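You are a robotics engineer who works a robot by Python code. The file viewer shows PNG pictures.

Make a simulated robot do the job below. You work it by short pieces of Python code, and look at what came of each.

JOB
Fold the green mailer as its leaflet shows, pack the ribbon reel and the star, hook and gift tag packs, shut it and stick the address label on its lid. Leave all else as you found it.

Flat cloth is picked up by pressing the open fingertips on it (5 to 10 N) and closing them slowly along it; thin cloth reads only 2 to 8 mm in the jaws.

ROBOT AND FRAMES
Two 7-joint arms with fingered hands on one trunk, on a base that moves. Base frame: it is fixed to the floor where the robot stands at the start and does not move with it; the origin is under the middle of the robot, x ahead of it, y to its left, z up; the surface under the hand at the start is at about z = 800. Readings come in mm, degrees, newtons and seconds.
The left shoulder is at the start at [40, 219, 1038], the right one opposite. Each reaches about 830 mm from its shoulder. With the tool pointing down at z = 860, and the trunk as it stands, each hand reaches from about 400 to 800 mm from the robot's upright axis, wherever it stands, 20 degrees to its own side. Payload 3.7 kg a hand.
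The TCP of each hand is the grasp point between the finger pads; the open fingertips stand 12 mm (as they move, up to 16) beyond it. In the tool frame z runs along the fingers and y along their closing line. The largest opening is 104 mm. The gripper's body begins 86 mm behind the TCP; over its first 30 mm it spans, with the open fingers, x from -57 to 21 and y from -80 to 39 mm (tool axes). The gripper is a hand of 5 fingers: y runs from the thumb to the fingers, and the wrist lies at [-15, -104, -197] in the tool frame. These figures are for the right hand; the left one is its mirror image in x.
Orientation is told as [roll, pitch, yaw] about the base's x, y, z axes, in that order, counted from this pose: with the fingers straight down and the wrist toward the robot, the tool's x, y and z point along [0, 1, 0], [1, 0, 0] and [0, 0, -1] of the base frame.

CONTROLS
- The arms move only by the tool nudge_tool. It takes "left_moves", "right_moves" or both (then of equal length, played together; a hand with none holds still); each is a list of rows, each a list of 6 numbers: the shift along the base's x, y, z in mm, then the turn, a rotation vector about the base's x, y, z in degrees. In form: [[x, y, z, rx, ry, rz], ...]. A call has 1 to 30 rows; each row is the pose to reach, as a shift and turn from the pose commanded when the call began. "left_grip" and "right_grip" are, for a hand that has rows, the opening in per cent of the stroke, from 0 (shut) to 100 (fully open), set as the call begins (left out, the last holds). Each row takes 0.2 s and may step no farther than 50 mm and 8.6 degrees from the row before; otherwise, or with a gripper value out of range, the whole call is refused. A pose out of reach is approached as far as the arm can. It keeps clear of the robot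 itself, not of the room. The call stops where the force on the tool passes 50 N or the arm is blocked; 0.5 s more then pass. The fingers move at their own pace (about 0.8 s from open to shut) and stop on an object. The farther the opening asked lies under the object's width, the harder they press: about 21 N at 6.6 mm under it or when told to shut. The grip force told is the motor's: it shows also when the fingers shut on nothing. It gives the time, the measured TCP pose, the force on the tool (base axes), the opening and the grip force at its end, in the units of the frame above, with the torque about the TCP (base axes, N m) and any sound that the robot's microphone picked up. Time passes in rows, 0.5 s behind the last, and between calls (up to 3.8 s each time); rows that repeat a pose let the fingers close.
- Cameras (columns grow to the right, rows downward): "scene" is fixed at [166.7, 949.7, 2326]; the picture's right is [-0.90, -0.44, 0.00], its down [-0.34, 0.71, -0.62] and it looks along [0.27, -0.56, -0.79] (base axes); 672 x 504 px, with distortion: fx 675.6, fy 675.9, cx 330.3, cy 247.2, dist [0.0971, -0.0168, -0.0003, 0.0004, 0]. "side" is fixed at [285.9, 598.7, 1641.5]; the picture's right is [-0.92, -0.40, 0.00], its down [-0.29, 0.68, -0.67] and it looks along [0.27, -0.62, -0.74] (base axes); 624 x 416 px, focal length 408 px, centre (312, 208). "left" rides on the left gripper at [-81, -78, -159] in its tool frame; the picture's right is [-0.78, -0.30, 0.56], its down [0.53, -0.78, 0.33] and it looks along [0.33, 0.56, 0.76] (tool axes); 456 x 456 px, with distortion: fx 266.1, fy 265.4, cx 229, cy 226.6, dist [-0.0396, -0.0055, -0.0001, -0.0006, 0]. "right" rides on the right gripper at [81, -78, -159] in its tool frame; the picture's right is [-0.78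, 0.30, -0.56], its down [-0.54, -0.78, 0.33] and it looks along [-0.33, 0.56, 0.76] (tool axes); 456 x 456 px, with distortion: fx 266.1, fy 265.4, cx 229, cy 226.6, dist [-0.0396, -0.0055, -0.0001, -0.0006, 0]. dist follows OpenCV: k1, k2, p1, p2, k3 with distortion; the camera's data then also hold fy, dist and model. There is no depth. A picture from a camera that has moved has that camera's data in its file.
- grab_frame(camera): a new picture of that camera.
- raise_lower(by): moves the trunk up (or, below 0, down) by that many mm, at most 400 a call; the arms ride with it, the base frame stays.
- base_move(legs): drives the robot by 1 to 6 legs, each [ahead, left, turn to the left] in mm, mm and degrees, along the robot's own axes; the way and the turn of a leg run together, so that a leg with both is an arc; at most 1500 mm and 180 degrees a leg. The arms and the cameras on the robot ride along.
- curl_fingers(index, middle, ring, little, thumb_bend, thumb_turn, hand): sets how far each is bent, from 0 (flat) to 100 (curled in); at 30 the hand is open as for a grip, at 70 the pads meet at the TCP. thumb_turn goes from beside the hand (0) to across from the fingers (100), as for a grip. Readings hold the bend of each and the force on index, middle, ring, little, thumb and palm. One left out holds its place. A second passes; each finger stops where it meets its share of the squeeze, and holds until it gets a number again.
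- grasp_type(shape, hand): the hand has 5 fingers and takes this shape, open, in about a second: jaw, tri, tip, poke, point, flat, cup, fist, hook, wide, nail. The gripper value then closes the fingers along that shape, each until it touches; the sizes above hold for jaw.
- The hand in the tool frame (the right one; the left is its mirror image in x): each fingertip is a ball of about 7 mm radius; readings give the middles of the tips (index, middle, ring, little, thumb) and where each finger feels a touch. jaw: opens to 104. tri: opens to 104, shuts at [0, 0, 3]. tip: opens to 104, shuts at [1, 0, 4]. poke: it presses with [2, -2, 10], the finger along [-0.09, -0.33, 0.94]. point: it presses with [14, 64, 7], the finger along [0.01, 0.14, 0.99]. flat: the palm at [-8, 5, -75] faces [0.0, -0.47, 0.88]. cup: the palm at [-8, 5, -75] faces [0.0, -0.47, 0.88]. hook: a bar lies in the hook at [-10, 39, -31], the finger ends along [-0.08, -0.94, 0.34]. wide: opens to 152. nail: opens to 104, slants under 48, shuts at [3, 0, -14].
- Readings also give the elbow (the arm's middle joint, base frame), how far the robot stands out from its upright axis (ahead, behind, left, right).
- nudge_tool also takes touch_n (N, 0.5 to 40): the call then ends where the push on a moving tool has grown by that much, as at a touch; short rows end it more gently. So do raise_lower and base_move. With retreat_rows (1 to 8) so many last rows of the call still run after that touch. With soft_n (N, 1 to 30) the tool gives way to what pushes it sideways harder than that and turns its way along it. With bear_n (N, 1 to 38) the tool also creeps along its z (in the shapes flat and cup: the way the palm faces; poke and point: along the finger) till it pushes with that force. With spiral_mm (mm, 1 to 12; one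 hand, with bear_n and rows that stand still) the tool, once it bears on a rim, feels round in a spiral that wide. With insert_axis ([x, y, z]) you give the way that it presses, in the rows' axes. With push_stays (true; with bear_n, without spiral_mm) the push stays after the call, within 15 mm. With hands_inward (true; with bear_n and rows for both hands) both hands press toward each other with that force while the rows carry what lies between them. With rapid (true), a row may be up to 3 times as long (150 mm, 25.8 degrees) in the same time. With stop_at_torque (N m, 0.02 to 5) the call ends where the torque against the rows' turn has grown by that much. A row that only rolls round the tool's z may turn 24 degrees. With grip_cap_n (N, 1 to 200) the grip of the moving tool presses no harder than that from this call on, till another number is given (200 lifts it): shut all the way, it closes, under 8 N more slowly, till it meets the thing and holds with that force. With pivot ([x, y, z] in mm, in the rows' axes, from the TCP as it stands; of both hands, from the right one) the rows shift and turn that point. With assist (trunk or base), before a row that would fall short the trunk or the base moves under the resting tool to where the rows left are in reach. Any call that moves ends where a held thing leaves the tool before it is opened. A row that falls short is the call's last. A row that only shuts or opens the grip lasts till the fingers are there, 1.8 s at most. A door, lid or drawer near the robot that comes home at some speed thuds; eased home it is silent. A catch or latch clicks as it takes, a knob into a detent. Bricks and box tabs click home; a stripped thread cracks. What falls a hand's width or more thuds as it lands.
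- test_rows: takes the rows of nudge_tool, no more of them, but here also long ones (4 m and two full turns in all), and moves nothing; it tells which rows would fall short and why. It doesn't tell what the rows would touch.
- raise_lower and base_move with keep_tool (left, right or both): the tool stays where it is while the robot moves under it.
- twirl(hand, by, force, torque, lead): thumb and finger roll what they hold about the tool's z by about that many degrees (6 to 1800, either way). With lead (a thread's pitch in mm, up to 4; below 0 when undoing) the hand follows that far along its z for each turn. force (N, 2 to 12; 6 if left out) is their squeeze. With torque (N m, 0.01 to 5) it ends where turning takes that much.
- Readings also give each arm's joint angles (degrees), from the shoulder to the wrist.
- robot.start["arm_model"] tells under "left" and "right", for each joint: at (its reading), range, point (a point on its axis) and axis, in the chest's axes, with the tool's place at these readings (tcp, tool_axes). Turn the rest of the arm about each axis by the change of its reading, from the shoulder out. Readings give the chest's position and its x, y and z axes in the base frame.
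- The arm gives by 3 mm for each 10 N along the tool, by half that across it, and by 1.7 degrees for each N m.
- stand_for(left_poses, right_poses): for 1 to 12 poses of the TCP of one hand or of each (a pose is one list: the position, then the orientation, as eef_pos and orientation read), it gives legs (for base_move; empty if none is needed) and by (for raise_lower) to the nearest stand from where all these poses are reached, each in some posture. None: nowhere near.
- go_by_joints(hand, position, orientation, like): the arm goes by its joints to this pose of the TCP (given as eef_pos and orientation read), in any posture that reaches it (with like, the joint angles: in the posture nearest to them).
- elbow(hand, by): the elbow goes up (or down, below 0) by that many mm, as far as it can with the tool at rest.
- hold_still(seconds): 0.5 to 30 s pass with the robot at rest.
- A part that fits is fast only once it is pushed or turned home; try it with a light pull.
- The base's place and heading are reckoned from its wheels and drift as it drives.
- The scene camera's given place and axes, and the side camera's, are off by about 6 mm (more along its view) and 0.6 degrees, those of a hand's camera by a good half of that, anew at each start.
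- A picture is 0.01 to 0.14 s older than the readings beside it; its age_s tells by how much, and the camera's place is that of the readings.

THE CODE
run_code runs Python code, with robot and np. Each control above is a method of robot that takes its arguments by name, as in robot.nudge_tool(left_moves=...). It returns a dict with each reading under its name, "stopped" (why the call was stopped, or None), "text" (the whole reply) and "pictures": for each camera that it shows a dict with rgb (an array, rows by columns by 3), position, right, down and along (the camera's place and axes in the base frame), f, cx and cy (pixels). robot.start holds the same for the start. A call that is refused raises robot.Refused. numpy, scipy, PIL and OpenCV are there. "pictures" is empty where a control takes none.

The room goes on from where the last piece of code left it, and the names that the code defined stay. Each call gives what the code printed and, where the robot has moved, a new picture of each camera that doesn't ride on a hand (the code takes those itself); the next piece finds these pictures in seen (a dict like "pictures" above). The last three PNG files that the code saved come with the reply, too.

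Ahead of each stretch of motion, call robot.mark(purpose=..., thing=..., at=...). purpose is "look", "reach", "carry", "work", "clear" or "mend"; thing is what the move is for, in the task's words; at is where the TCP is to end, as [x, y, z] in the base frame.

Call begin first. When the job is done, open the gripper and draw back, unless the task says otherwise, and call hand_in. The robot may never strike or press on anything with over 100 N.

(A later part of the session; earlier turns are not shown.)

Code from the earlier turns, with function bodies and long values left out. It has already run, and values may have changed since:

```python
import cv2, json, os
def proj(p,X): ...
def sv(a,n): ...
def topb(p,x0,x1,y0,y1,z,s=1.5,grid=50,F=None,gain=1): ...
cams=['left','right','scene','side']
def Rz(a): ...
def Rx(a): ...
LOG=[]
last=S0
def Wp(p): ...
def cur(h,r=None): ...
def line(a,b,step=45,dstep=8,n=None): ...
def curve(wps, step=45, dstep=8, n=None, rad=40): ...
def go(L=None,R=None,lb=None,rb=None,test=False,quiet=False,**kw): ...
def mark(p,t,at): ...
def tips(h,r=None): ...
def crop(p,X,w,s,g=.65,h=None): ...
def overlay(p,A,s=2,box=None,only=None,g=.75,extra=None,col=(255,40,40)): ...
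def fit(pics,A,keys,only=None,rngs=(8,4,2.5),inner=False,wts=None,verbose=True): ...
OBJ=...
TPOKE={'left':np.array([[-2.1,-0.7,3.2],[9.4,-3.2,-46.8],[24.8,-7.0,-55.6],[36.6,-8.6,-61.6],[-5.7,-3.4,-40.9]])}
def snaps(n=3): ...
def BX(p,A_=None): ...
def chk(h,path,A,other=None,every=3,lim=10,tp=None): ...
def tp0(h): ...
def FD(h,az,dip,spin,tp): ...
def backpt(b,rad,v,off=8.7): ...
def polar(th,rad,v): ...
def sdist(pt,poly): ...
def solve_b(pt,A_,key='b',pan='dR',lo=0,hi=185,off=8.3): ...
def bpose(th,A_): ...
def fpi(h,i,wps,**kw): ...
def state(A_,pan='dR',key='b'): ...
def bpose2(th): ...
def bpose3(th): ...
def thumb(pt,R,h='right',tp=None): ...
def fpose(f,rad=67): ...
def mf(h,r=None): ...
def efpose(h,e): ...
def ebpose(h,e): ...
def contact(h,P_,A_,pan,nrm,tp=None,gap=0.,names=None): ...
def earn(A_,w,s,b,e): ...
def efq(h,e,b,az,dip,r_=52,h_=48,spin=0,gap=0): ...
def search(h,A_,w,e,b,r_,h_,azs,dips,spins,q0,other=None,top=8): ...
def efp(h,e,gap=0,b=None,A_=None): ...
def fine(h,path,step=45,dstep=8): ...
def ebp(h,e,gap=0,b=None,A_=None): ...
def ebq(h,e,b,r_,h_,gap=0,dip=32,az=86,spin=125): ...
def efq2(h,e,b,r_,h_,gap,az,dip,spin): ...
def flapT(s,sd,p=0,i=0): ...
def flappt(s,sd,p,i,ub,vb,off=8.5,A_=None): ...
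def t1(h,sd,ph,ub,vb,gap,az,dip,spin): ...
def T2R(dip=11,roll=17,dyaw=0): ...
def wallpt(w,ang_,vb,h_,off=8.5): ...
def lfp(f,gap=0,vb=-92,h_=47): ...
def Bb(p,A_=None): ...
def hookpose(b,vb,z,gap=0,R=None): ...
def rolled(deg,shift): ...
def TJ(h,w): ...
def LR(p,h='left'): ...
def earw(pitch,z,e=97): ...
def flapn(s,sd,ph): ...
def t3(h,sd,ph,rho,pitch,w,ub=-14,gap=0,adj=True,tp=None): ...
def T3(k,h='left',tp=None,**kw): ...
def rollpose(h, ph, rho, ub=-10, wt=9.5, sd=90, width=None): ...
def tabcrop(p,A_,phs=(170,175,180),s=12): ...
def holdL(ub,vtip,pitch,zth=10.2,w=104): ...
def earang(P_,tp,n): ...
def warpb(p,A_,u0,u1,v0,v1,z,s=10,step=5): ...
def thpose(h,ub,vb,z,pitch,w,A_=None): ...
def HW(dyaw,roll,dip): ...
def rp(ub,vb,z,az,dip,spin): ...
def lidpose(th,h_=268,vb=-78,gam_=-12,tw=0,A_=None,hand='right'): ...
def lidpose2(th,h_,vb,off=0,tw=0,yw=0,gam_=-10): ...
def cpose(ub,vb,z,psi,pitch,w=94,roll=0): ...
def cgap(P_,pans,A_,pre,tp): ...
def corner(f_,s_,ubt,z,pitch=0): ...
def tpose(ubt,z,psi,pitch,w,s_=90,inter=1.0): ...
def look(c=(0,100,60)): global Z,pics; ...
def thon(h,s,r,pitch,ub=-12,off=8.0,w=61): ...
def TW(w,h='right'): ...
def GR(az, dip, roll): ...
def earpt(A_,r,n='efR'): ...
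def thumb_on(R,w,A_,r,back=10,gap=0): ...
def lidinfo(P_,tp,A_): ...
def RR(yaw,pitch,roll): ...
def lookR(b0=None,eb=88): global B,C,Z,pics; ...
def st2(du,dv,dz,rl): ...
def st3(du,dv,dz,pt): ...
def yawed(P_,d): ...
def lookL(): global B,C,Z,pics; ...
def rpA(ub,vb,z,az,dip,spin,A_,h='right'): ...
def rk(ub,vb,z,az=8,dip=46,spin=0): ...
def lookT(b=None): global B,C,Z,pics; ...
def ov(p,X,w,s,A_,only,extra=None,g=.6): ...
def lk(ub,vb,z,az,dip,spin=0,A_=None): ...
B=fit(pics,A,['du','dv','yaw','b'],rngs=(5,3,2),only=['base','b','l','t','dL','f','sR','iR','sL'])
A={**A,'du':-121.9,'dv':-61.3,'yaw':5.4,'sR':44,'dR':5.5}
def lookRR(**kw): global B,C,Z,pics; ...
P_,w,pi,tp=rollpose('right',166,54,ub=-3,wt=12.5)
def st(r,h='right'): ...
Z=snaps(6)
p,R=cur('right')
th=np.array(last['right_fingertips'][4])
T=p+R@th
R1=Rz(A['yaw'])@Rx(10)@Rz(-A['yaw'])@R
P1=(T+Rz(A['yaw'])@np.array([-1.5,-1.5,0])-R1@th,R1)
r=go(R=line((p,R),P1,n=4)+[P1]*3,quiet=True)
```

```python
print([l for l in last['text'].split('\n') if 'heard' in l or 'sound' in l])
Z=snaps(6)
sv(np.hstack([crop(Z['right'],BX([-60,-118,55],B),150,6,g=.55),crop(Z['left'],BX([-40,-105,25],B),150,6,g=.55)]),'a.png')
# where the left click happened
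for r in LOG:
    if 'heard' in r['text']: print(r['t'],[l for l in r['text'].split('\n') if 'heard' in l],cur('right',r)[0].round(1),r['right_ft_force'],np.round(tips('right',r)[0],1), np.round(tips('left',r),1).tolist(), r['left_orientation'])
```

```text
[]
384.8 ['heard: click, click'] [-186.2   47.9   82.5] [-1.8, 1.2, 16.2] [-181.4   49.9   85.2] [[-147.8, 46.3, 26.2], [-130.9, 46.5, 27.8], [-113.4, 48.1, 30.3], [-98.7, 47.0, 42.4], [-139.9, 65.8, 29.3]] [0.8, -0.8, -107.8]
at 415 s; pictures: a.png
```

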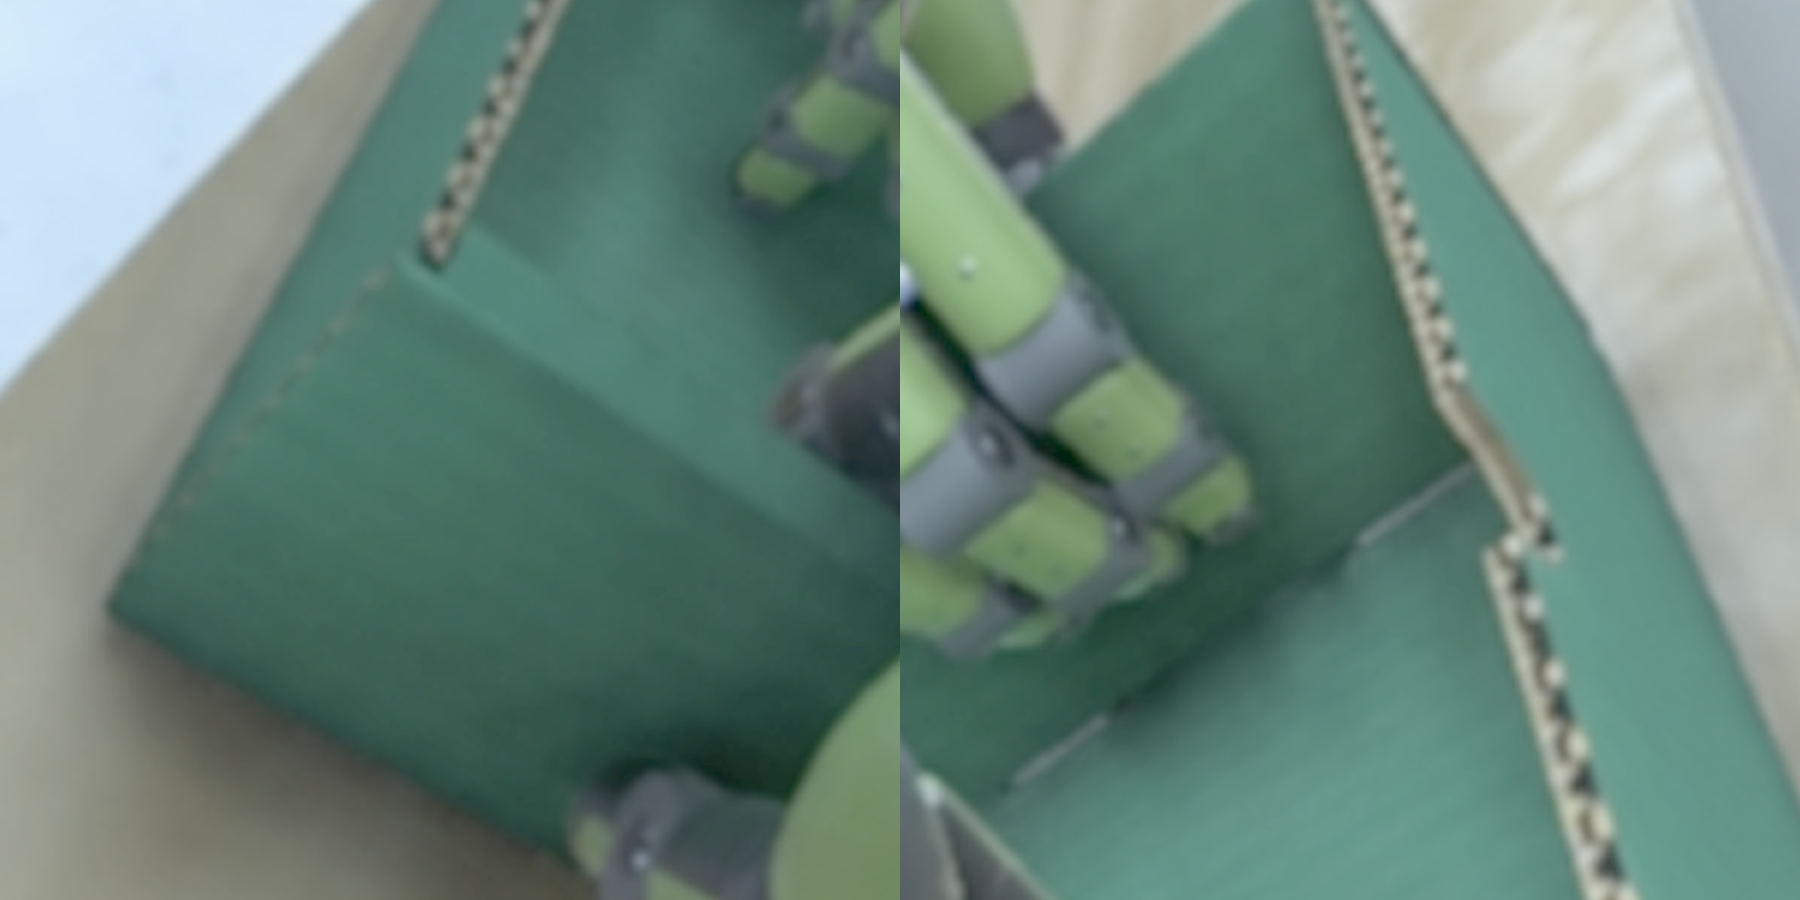

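```python
A.update(du=-120.9,dv=-59.0,yaw=6.8,sR=89,pR=88,iR=92,f=89.5)
p,R=cur('right'); R2=LR(0,'right'); PR=(p+np.array([0,0.3,-1.0]),R2)
pl,Rl=cur('left')
up1=(pl+np.array([0,4,45.]),Rl)
mid=lk(-40,-40,108,-45,62,40)
top=lk(-62,-114,95,-30,55,60)
path=curve([(pl,Rl),up1,mid,top],step=35,dstep=7.5,rad=30)
print(len(path))
chk('left',path,A,other=[PR],every=1,lim=12,tp=TPOKE['left'])
print(go(L=path,R=line((p,R),PR,n=5),test=True))
```

```text
8
l 0 [-129.  -34.   46.] e0 m46 [58, 48, -56, 98, 97, -63, -39] {}
l 1 [-134.  -46.   69.] e0 m42 [52, 48, -47, 102, 97, -63, -40] {}
l 2 [-139.  -60.   80.] e0 m40 [45, 46, -39, 104, 97, -62, -44] {}
l 3 [-144.  -74.   91.] e0 m37 [38, 43, -31, 107, 97, -61, -48] {}
l 4 [-150.  -89.  101.] e0 m35 [32, 38, -24, 109, 96, -61, -52] {}
l 5 [-157. -115.  107.] e0 m33 [29, 34, -22, 111, 95, -59, -57] {}
l 6 [-163. -147.  104.] e0 m31 [30, 32, -27, 113, 89, -55, -57] {'i3-OTHER': 2.0, 'i2-OTHER': 7.9}
l 7 [-169. -178.   99.] e0 m29 [32, 31, -34, 115, 82, -51, -56] {'r2-OTHER': 5.8, 'r3-OTHER': 6.8, 'i3-pR': 8.4, 'i3-iR': 8.4, 'r1-OTHER': 9.8, 'i3-sR': 10.7, 'l2-OTHER': 10.8}
every row is in reach
left fingertips at the last pose, as now bent (base frame): [[376.0, -86.0, 888.0], [375.0, -52.0, 927.0], [389.0, -48.0, 938.0], [399.0, -44.0, 946.0], [363.0, -54.0, 917.0]]
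right fingertips at the last pose, as now bent (base frame): [[422.0, -92.0, 831.0], [438.0, -94.0, 831.0], [456.0, -93.0, 835.0], [470.0, -98.0, 847.0], [424.0, -112.0, 832.0]]
at 415 s; pictures: scene, side
```

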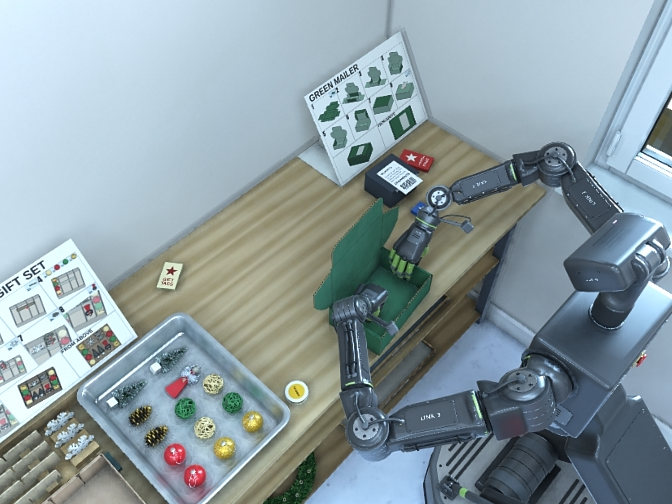

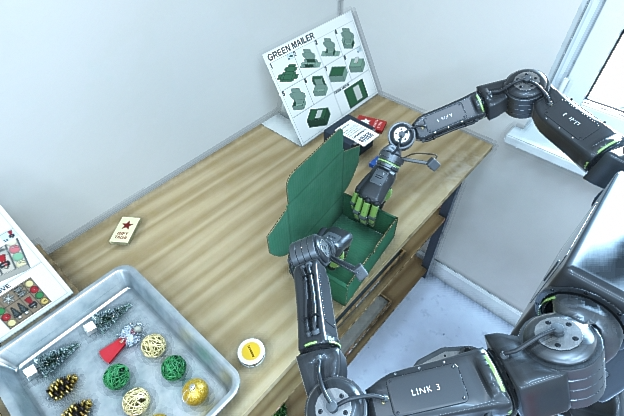

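```python
mid=lk(-58,-40,115,-42,60,45)
top=lk(-63,-113,103,-30,55,60)
path=curve([(pl,Rl),up1,mid,top],step=32,dstep=7.5,rad=30)
mark('reach','top of the right side wall of the mailer',top[0])
r=go(L=path,R=line((p,R),PR,n=6))
print(np.array([Bb(t) for t in tips('left')]).round(1)[0],np.array([Bb(t) for t in tips('right')]).round(1).tolist())
Z=snaps(4); pics=[Z[k] for k in cams]
B=fit(pics,A,['du','dv','yaw','b'],rngs=(5,3,2),only=['base','b','l','t','dL','f','sL','sR'])
print(Bb(tips('left')[0],B).round(1),np.array([Bb(t,B) for t in tips('right')]).round(1).tolist())
sv(np.hstack([overlay(Z['right'],B,2,only=['f','base','sR','iR','pR']),overlay(Z['left'],B,2,only=['f','iR','sR','pR','b'])]),'b.png')
```

```text
t 418.1 stopped: None
 l: p [-172.  -175.1   99.2] ypr [-99.7  32.3  30.2] F [ 0.1  0.3 -0.1] T [0.02 0.01 0.  ] poke w 0.0 ff [0.0, 0.0, 0.0, 0.1, 0.1, 0.1] q [55, 47, -65, 116, 96, -26, -54]
 r: p [-118.7 -178.3   33.3] ypr [96.8  0.4  0.1] F [ 0.8 -0.4 -0.2] T [ 0.03 -0.01 -0.01] jaw w 9.0 ff [10.6, 4.7, 0.0, 0.1, 14.9, 0.0] q [104, 20, -124, 79, -31, 44, 111]
  | left joints allow a turn about the tool's z of: [260.0, -10.0]
  | right joints allow a turn about the tool's z of: [40.0, -170.0]
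[ -65.  -111.    96.1] [[-16.9, -109.0, 30.1], [-1.5, -108.3, 30.9], [14.5, -104.8, 33.9], [29.9, -107.5, 46.2], [-12.9, -127.9, 32.0]]
fit {'du': (-111.2, 0.5), 'dv': (-55.1, 0.2), 'yaw': (2.2, 0.2), 'b': (88.5, 0.1)} n [2, 4, 72, 69] med 0.25
[ -65.8 -119.4   96.1] [[-17.9, -113.5, 30.1], [-2.6, -111.6, 30.9], [13.0, -106.8, 33.9], [28.5, -108.3, 46.2], [-12.4, -132.1, 32.0]]
at 418 s; pictures: scene, side, b.png
```

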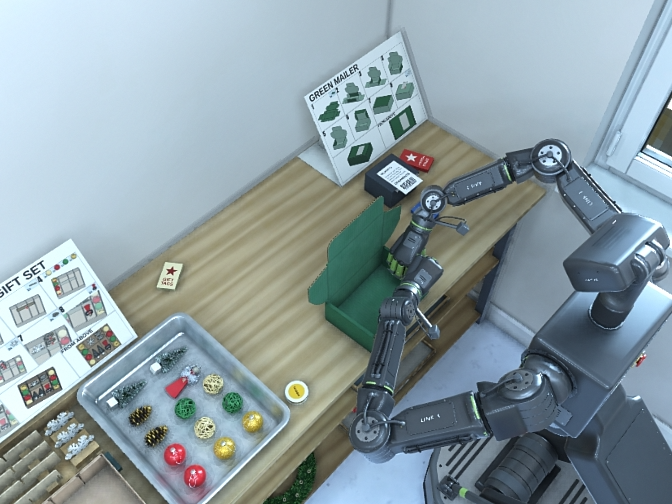

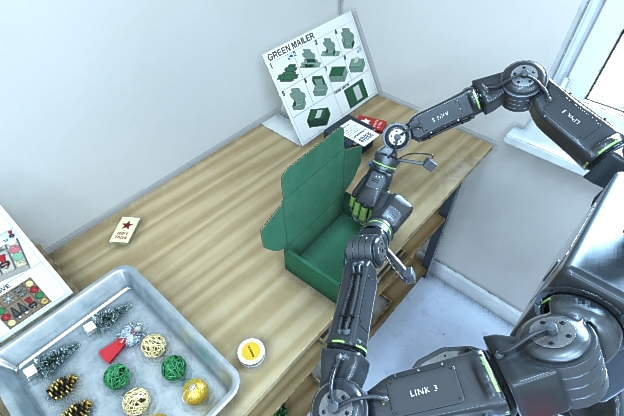

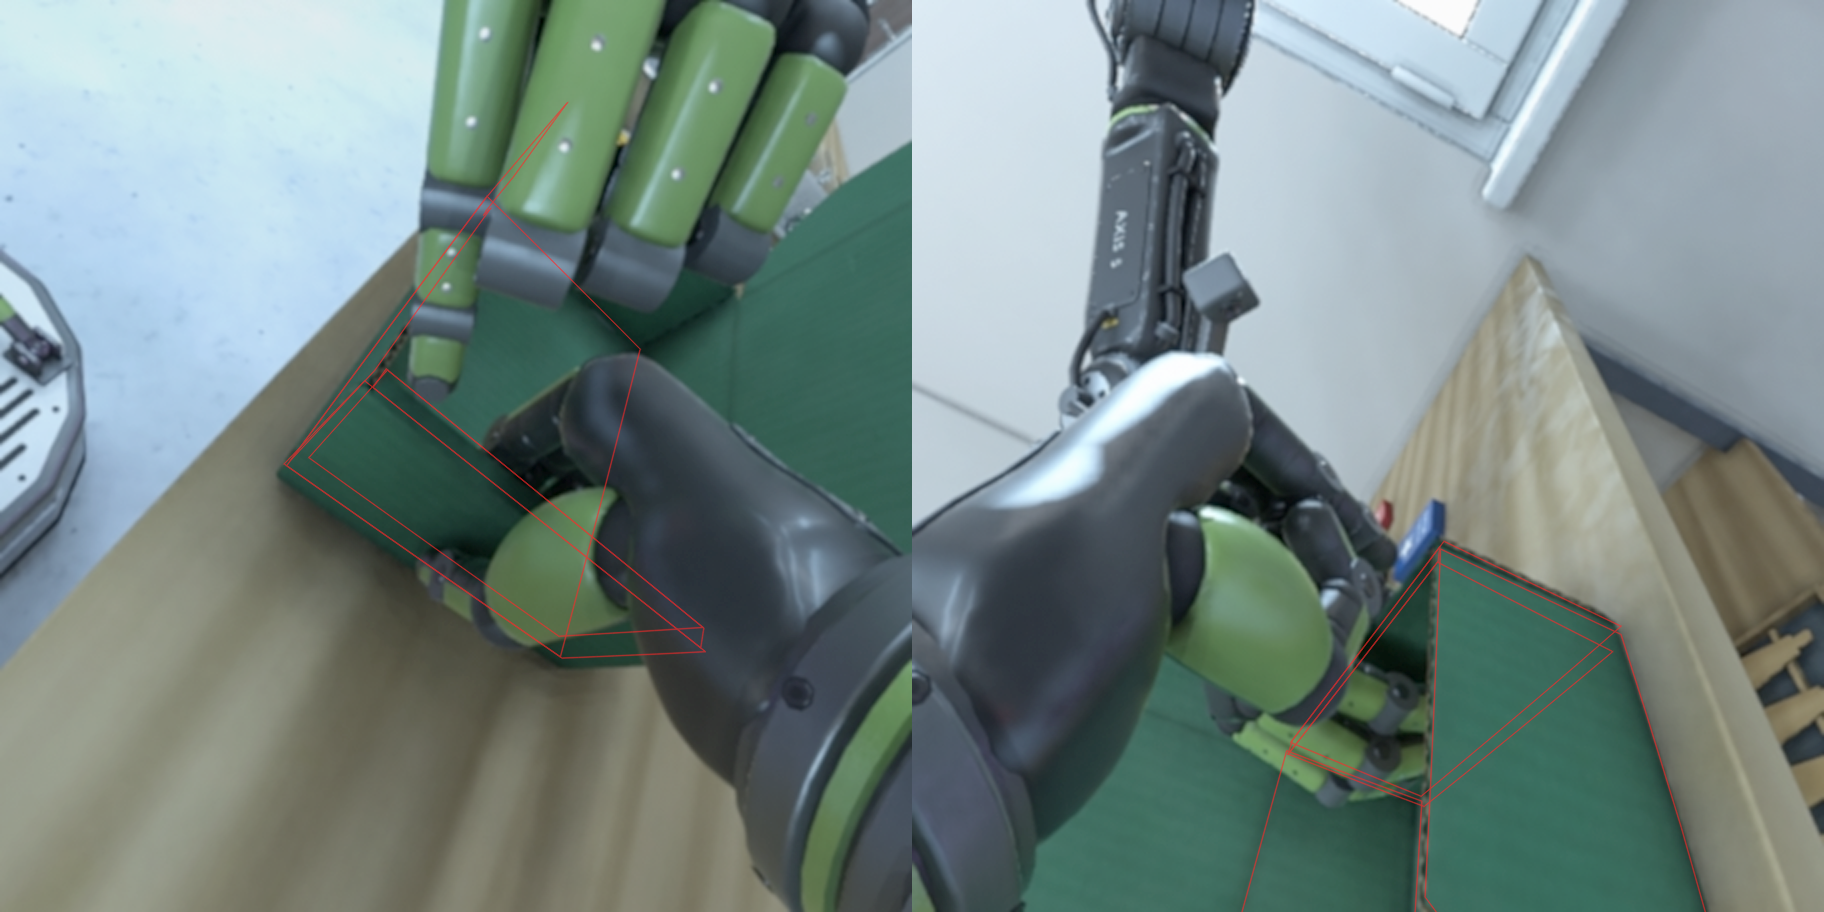

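```python
BL=fit([Z['left']],B,['du','dv'],rngs=(5,3,2),only=['f','sL','sR','base'])
BR=fit([Z['right']],B,['du','dv'],rngs=(7,4,2),only=['f','sR','base'])
tl=tips('left')[0]
def dot(img,p,X,X0,w,s,col=(255,255,0),rad=3):
    uv=proj(p,Wp(X)); u0=proj(p,Wp(X0)); q=(uv-u0+w/2)*s
    cv2.circle(img,(int(q[0]),int(q[1])),int(rad),col,1); return img
ims=[]
for c,BB in(('right',BR),('left',BL)):
    X0=BX([-66,-117,82],BB); im=np.ascontiguousarray(crop(Z[c],X0,100,9,g=.5))
    d=np.linalg.norm(Wp(tl)-np.array(Z[c]['position']))
    dot(im,Z[c],tl,X0,100,9,rad=7/d*266*9)
    for ub in(-76,-66,-56,-46):
        for vb in(-122.5,-113): dot(im,Z[c],BX([ub,vb,79.5],BB),X0,100,9,col=(255,0,0))
    ims.append(im); print(c,Bb(tl,BB).round(1))
sv(np.hstack(ims),'a.png')
```

```text
fit {'du': (-110.5, 5.7), 'dv': (-60.6, 7.2)} n [6] med 0.31
fit {'du': (-106.7, 9.0), 'dv': (-57.6, 9.0)} n [0] med 0.0
right [ -70.3 -116.7   96.1]
left [ -66.3 -113.8   96.1]
at 418 s; pictures: a.png
```

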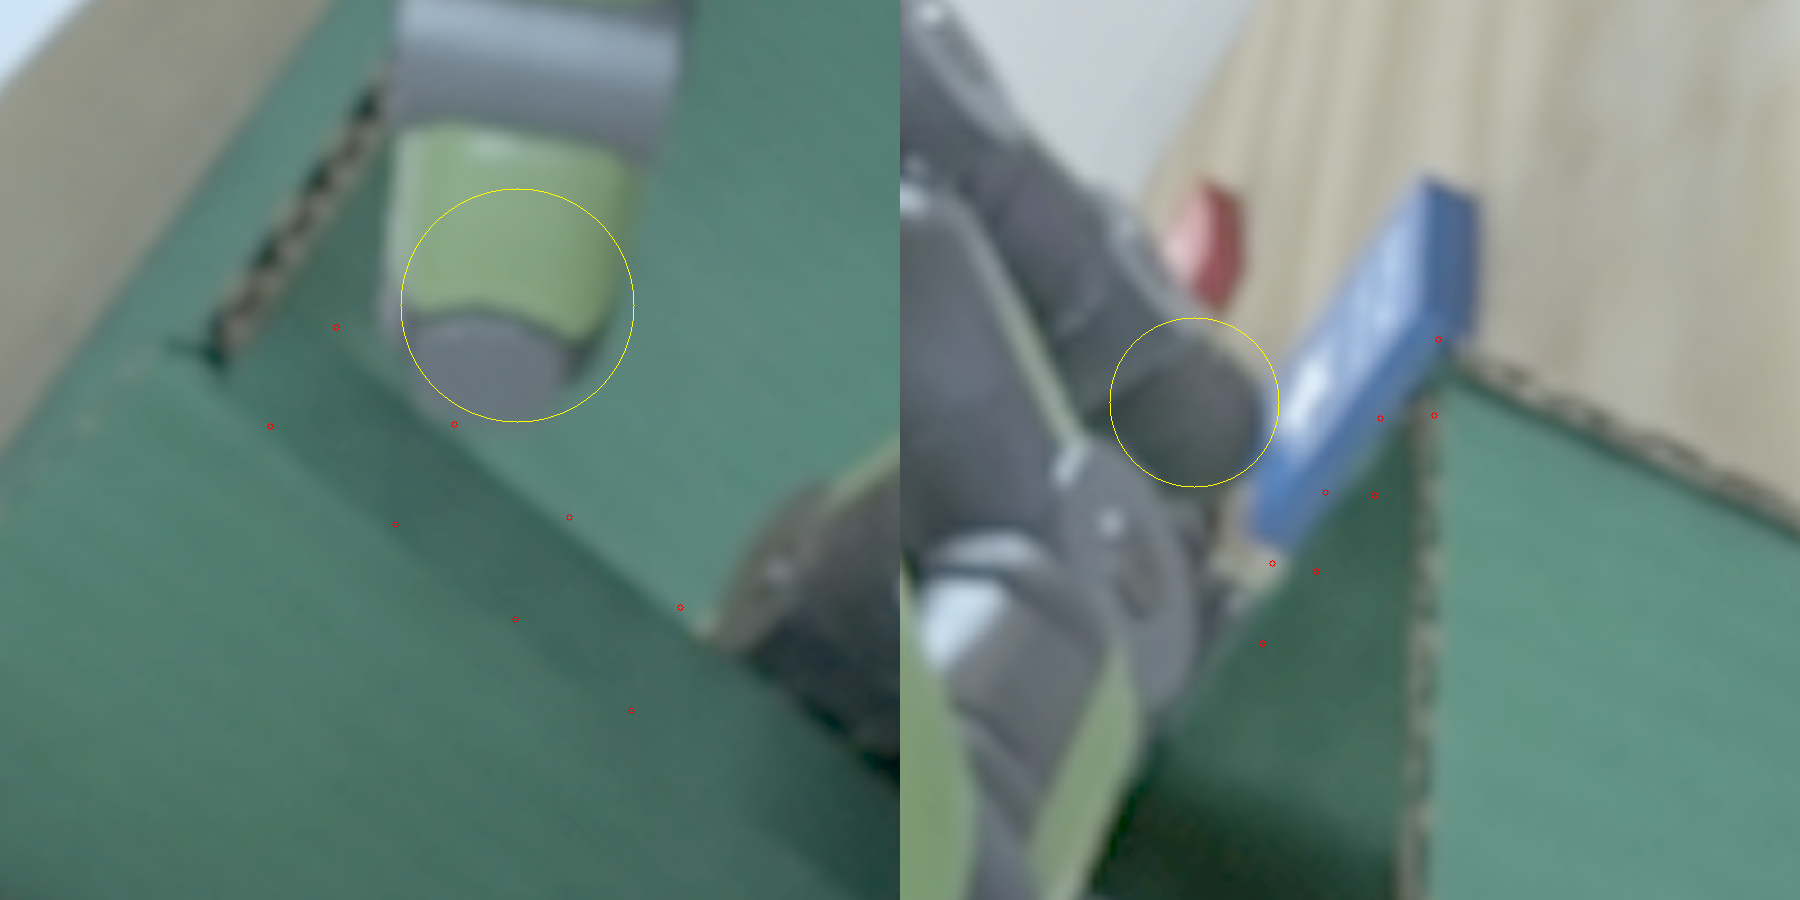

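```python
A.update(du=B['du'],dv=-57.5,yaw=B['yaw'])
p,R=cur('left'); d=Rz(A['yaw'])@np.array([4,0.7,0])
path=[(p+d*min(1,(i+1)/2)+[0,0,-z],R) for i,z in enumerate([3,6,8,10,12,14,16,18,20])]
mark('work','press the right inner wall tabs of the mailer home',path[-1][0])
r=go(L=path,touch_n=20)
print(np.array([Bb(t) for t in tips('left')]).round(1)[0],r['left_touch'])
Z=snaps(3)
sv(np.hstack([crop(Z['right'],BX([-60,-117,70]),150,6,g=.55),crop(Z['left'],BX([-60,-117,70]),150,6,g=.55)]),'a.png')
```

```text
t 420.4 stopped: None
 l: p [-167.6 -174.2   85.6] ypr [-99.9  33.1  30.8] F [ 0.6  1.9 13.8] T [-0.11  0.03  0.04] poke w 0.0 ff [14.6, 0.1, 0.0, 0.0, 0.0, 0.0] q [52, 47, -64, 115, 99, -26, -60]
 r: p [-119.1 -178.5   33. ] ypr [96.8  0.2  0. ] F [-0.4 -0.8 -0.4] T [ 0.03  0.04 -0.03] jaw w 8.0 ff [10.3, 4.7, 0.0, 0.0, 16.3, 0.1] q [104, 20, -124, 79, -31, 44, 111]
  | left joints allow a turn about the tool's z of: [260.0, -10.0]
  | heard: click, click
[ -62.  -119.5   83.9] [[-4.1, 7.5, 9.6], None, None, None, None]
at 420 s; pictures: scene, side, a.png
```

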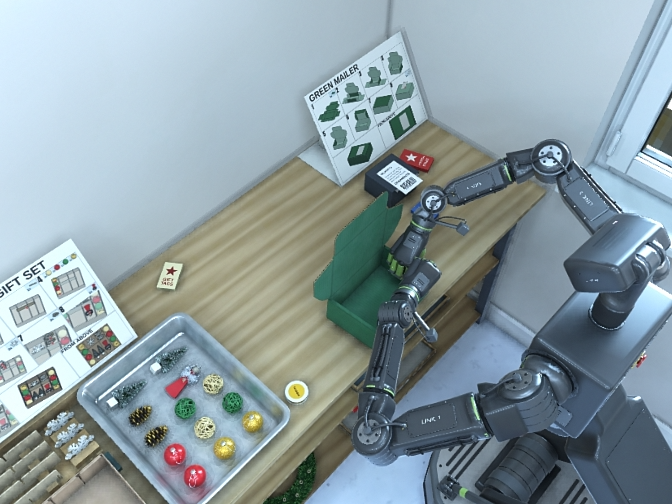

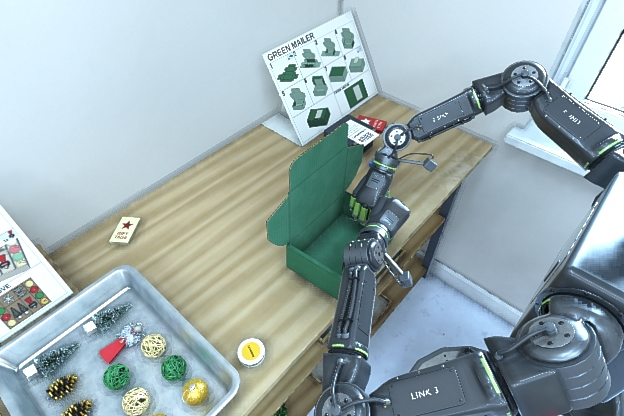

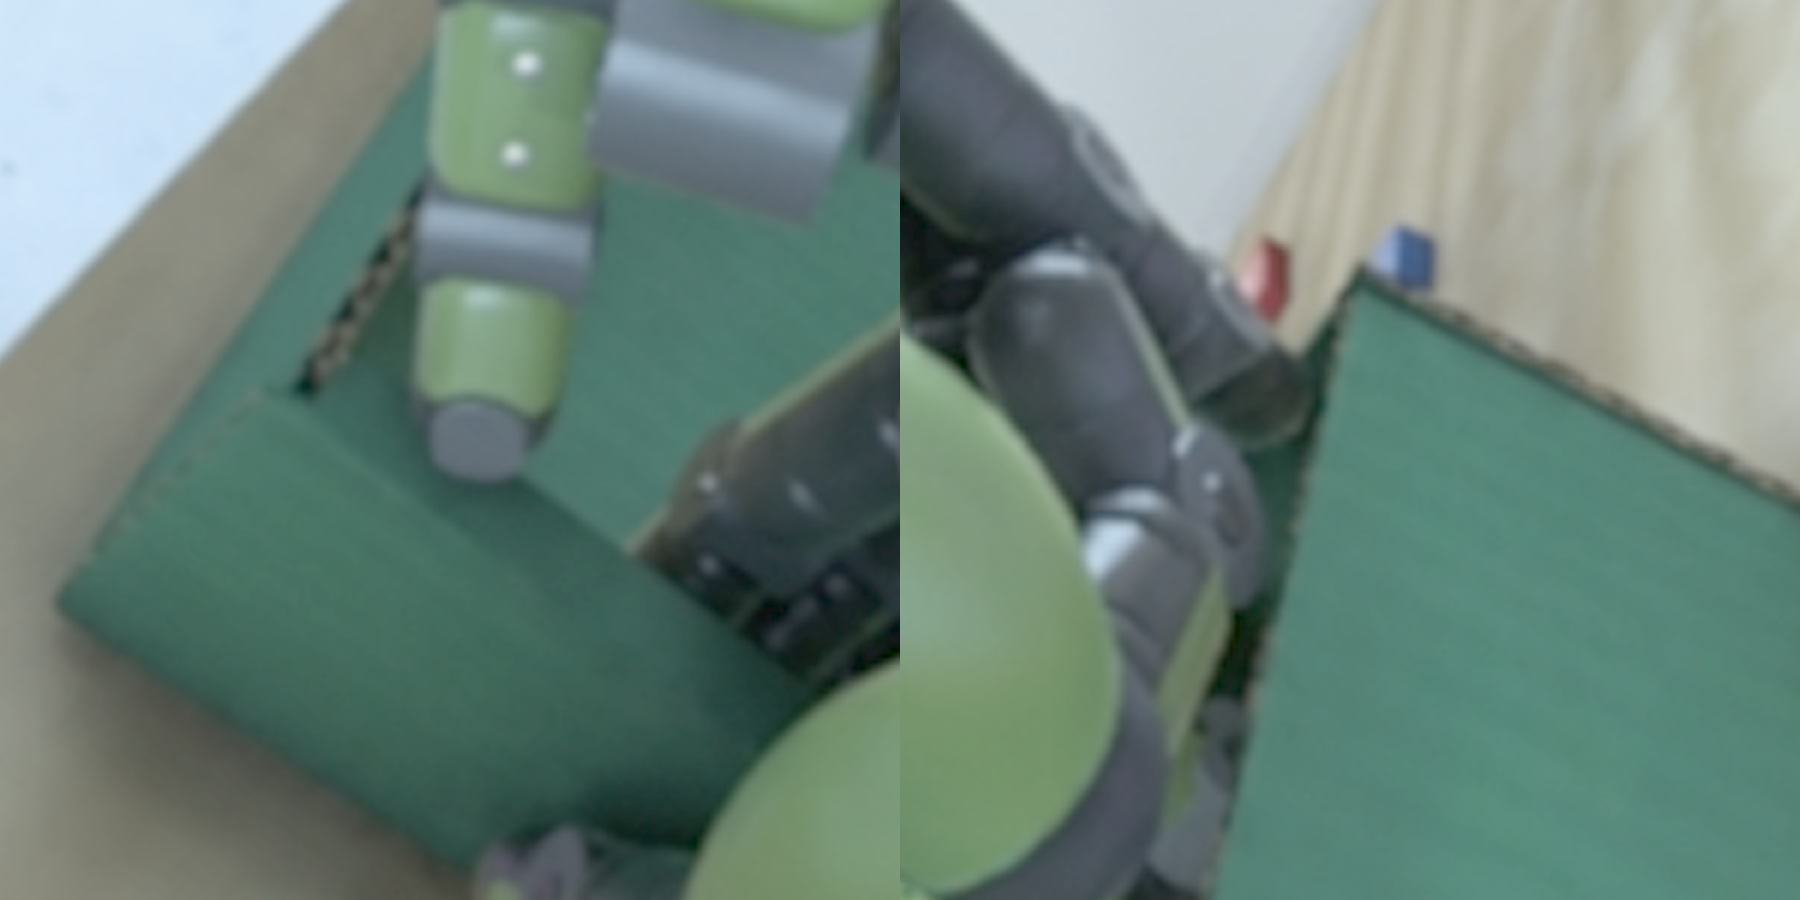

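```python
print(OBJ)
Z=snaps(6)
sv(topb(Z['scene'],-260,480,-700,450,15,s=1.4),'a.png')
sv(topb(Z['side'],-260,480,-700,450,15,s=1.4),'b.png')
```

```text
{'disp': ([85, -463, 0], [193, -344, 76]), 'tray': ([-175, 312, 0], [270, 680, 70]), 'reel': ([-161, 243, 0], [-105, 299, 16]), 'hook': ([-38, -425, 0], [38, -370, 15]), 'table': ([-209.5, -750, -150], [460, 1200, 0]), 'leaflet': ([270, -740, 0], [460, -305, 300])}
at 420 s; pictures: a.png, b.png
```

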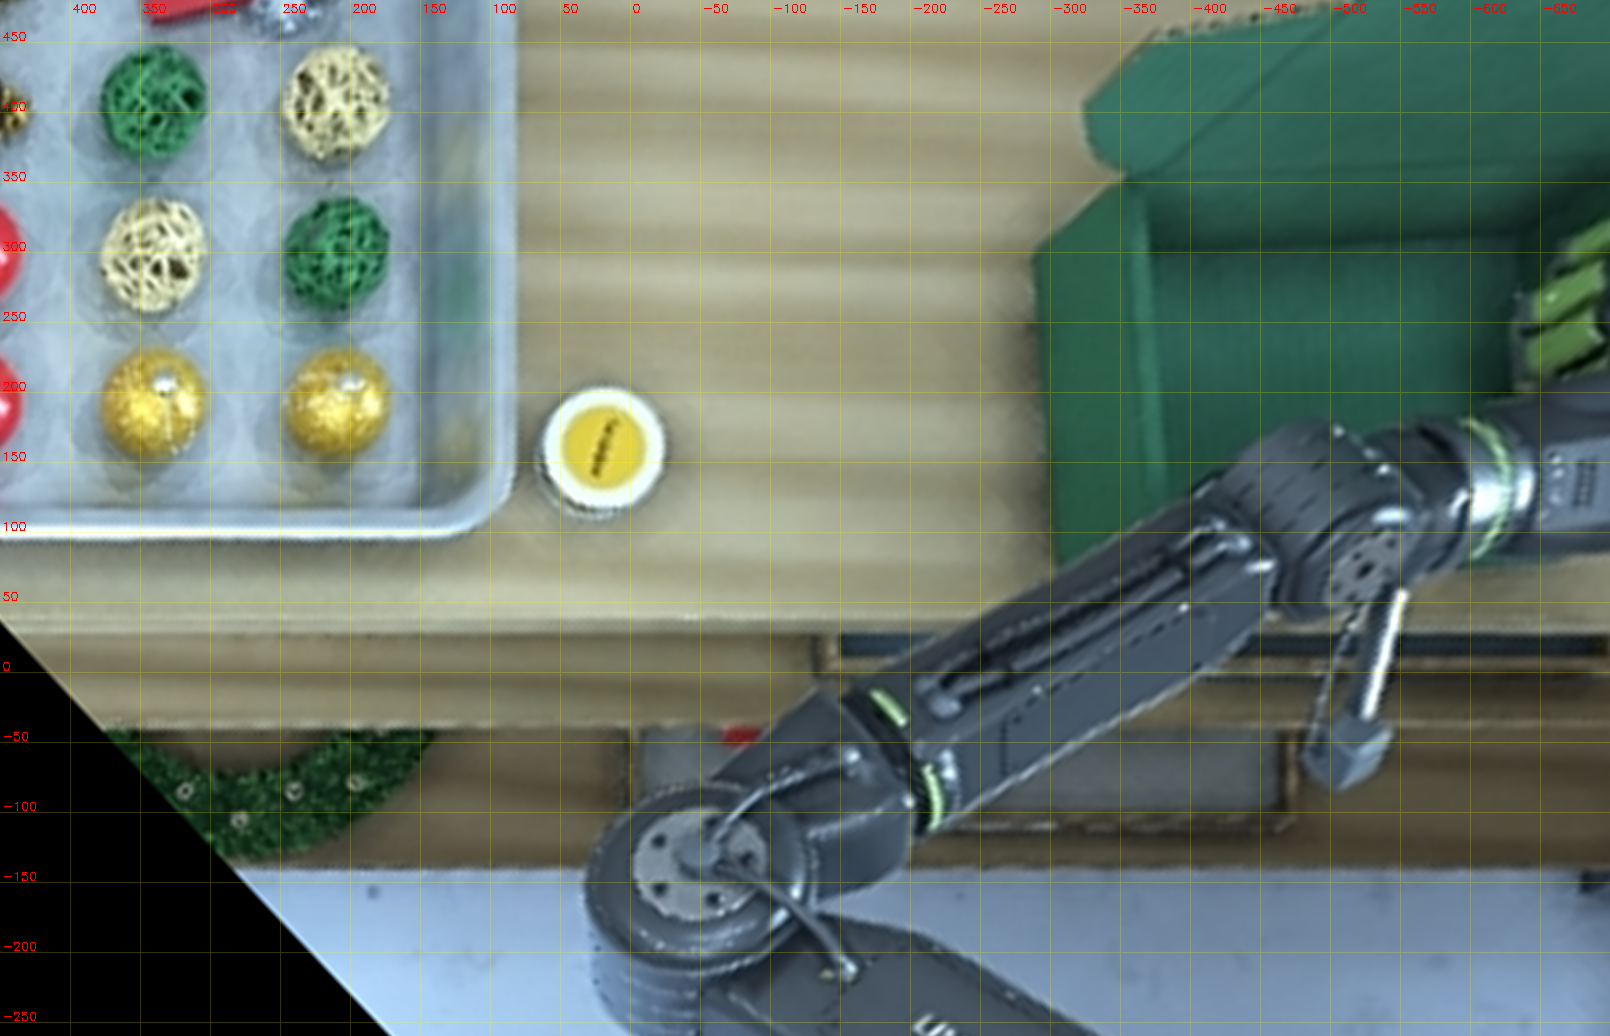

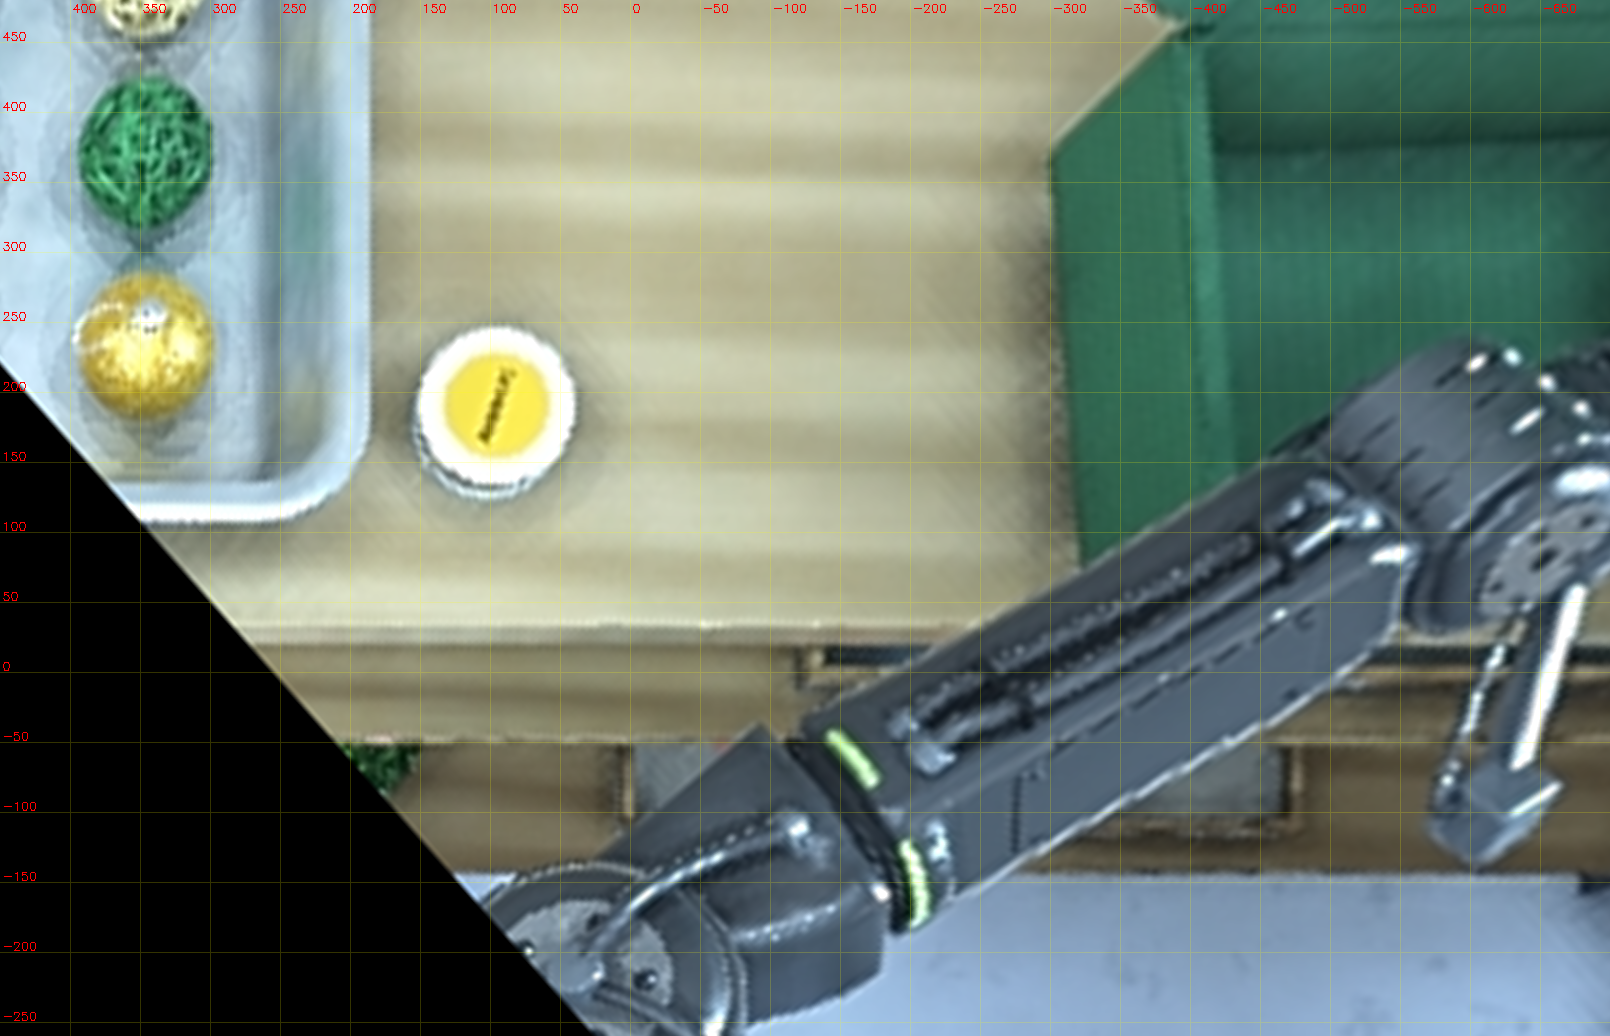

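```python
sv(topb(Z['scene'],-260,480,-700,450,815,s=1.4),'a.png')
sv(topb(Z['side'],-260,480,-700,450,815,s=1.4),'b.png')
```

```text
at 420 s; pictures: a.png, b.png
```

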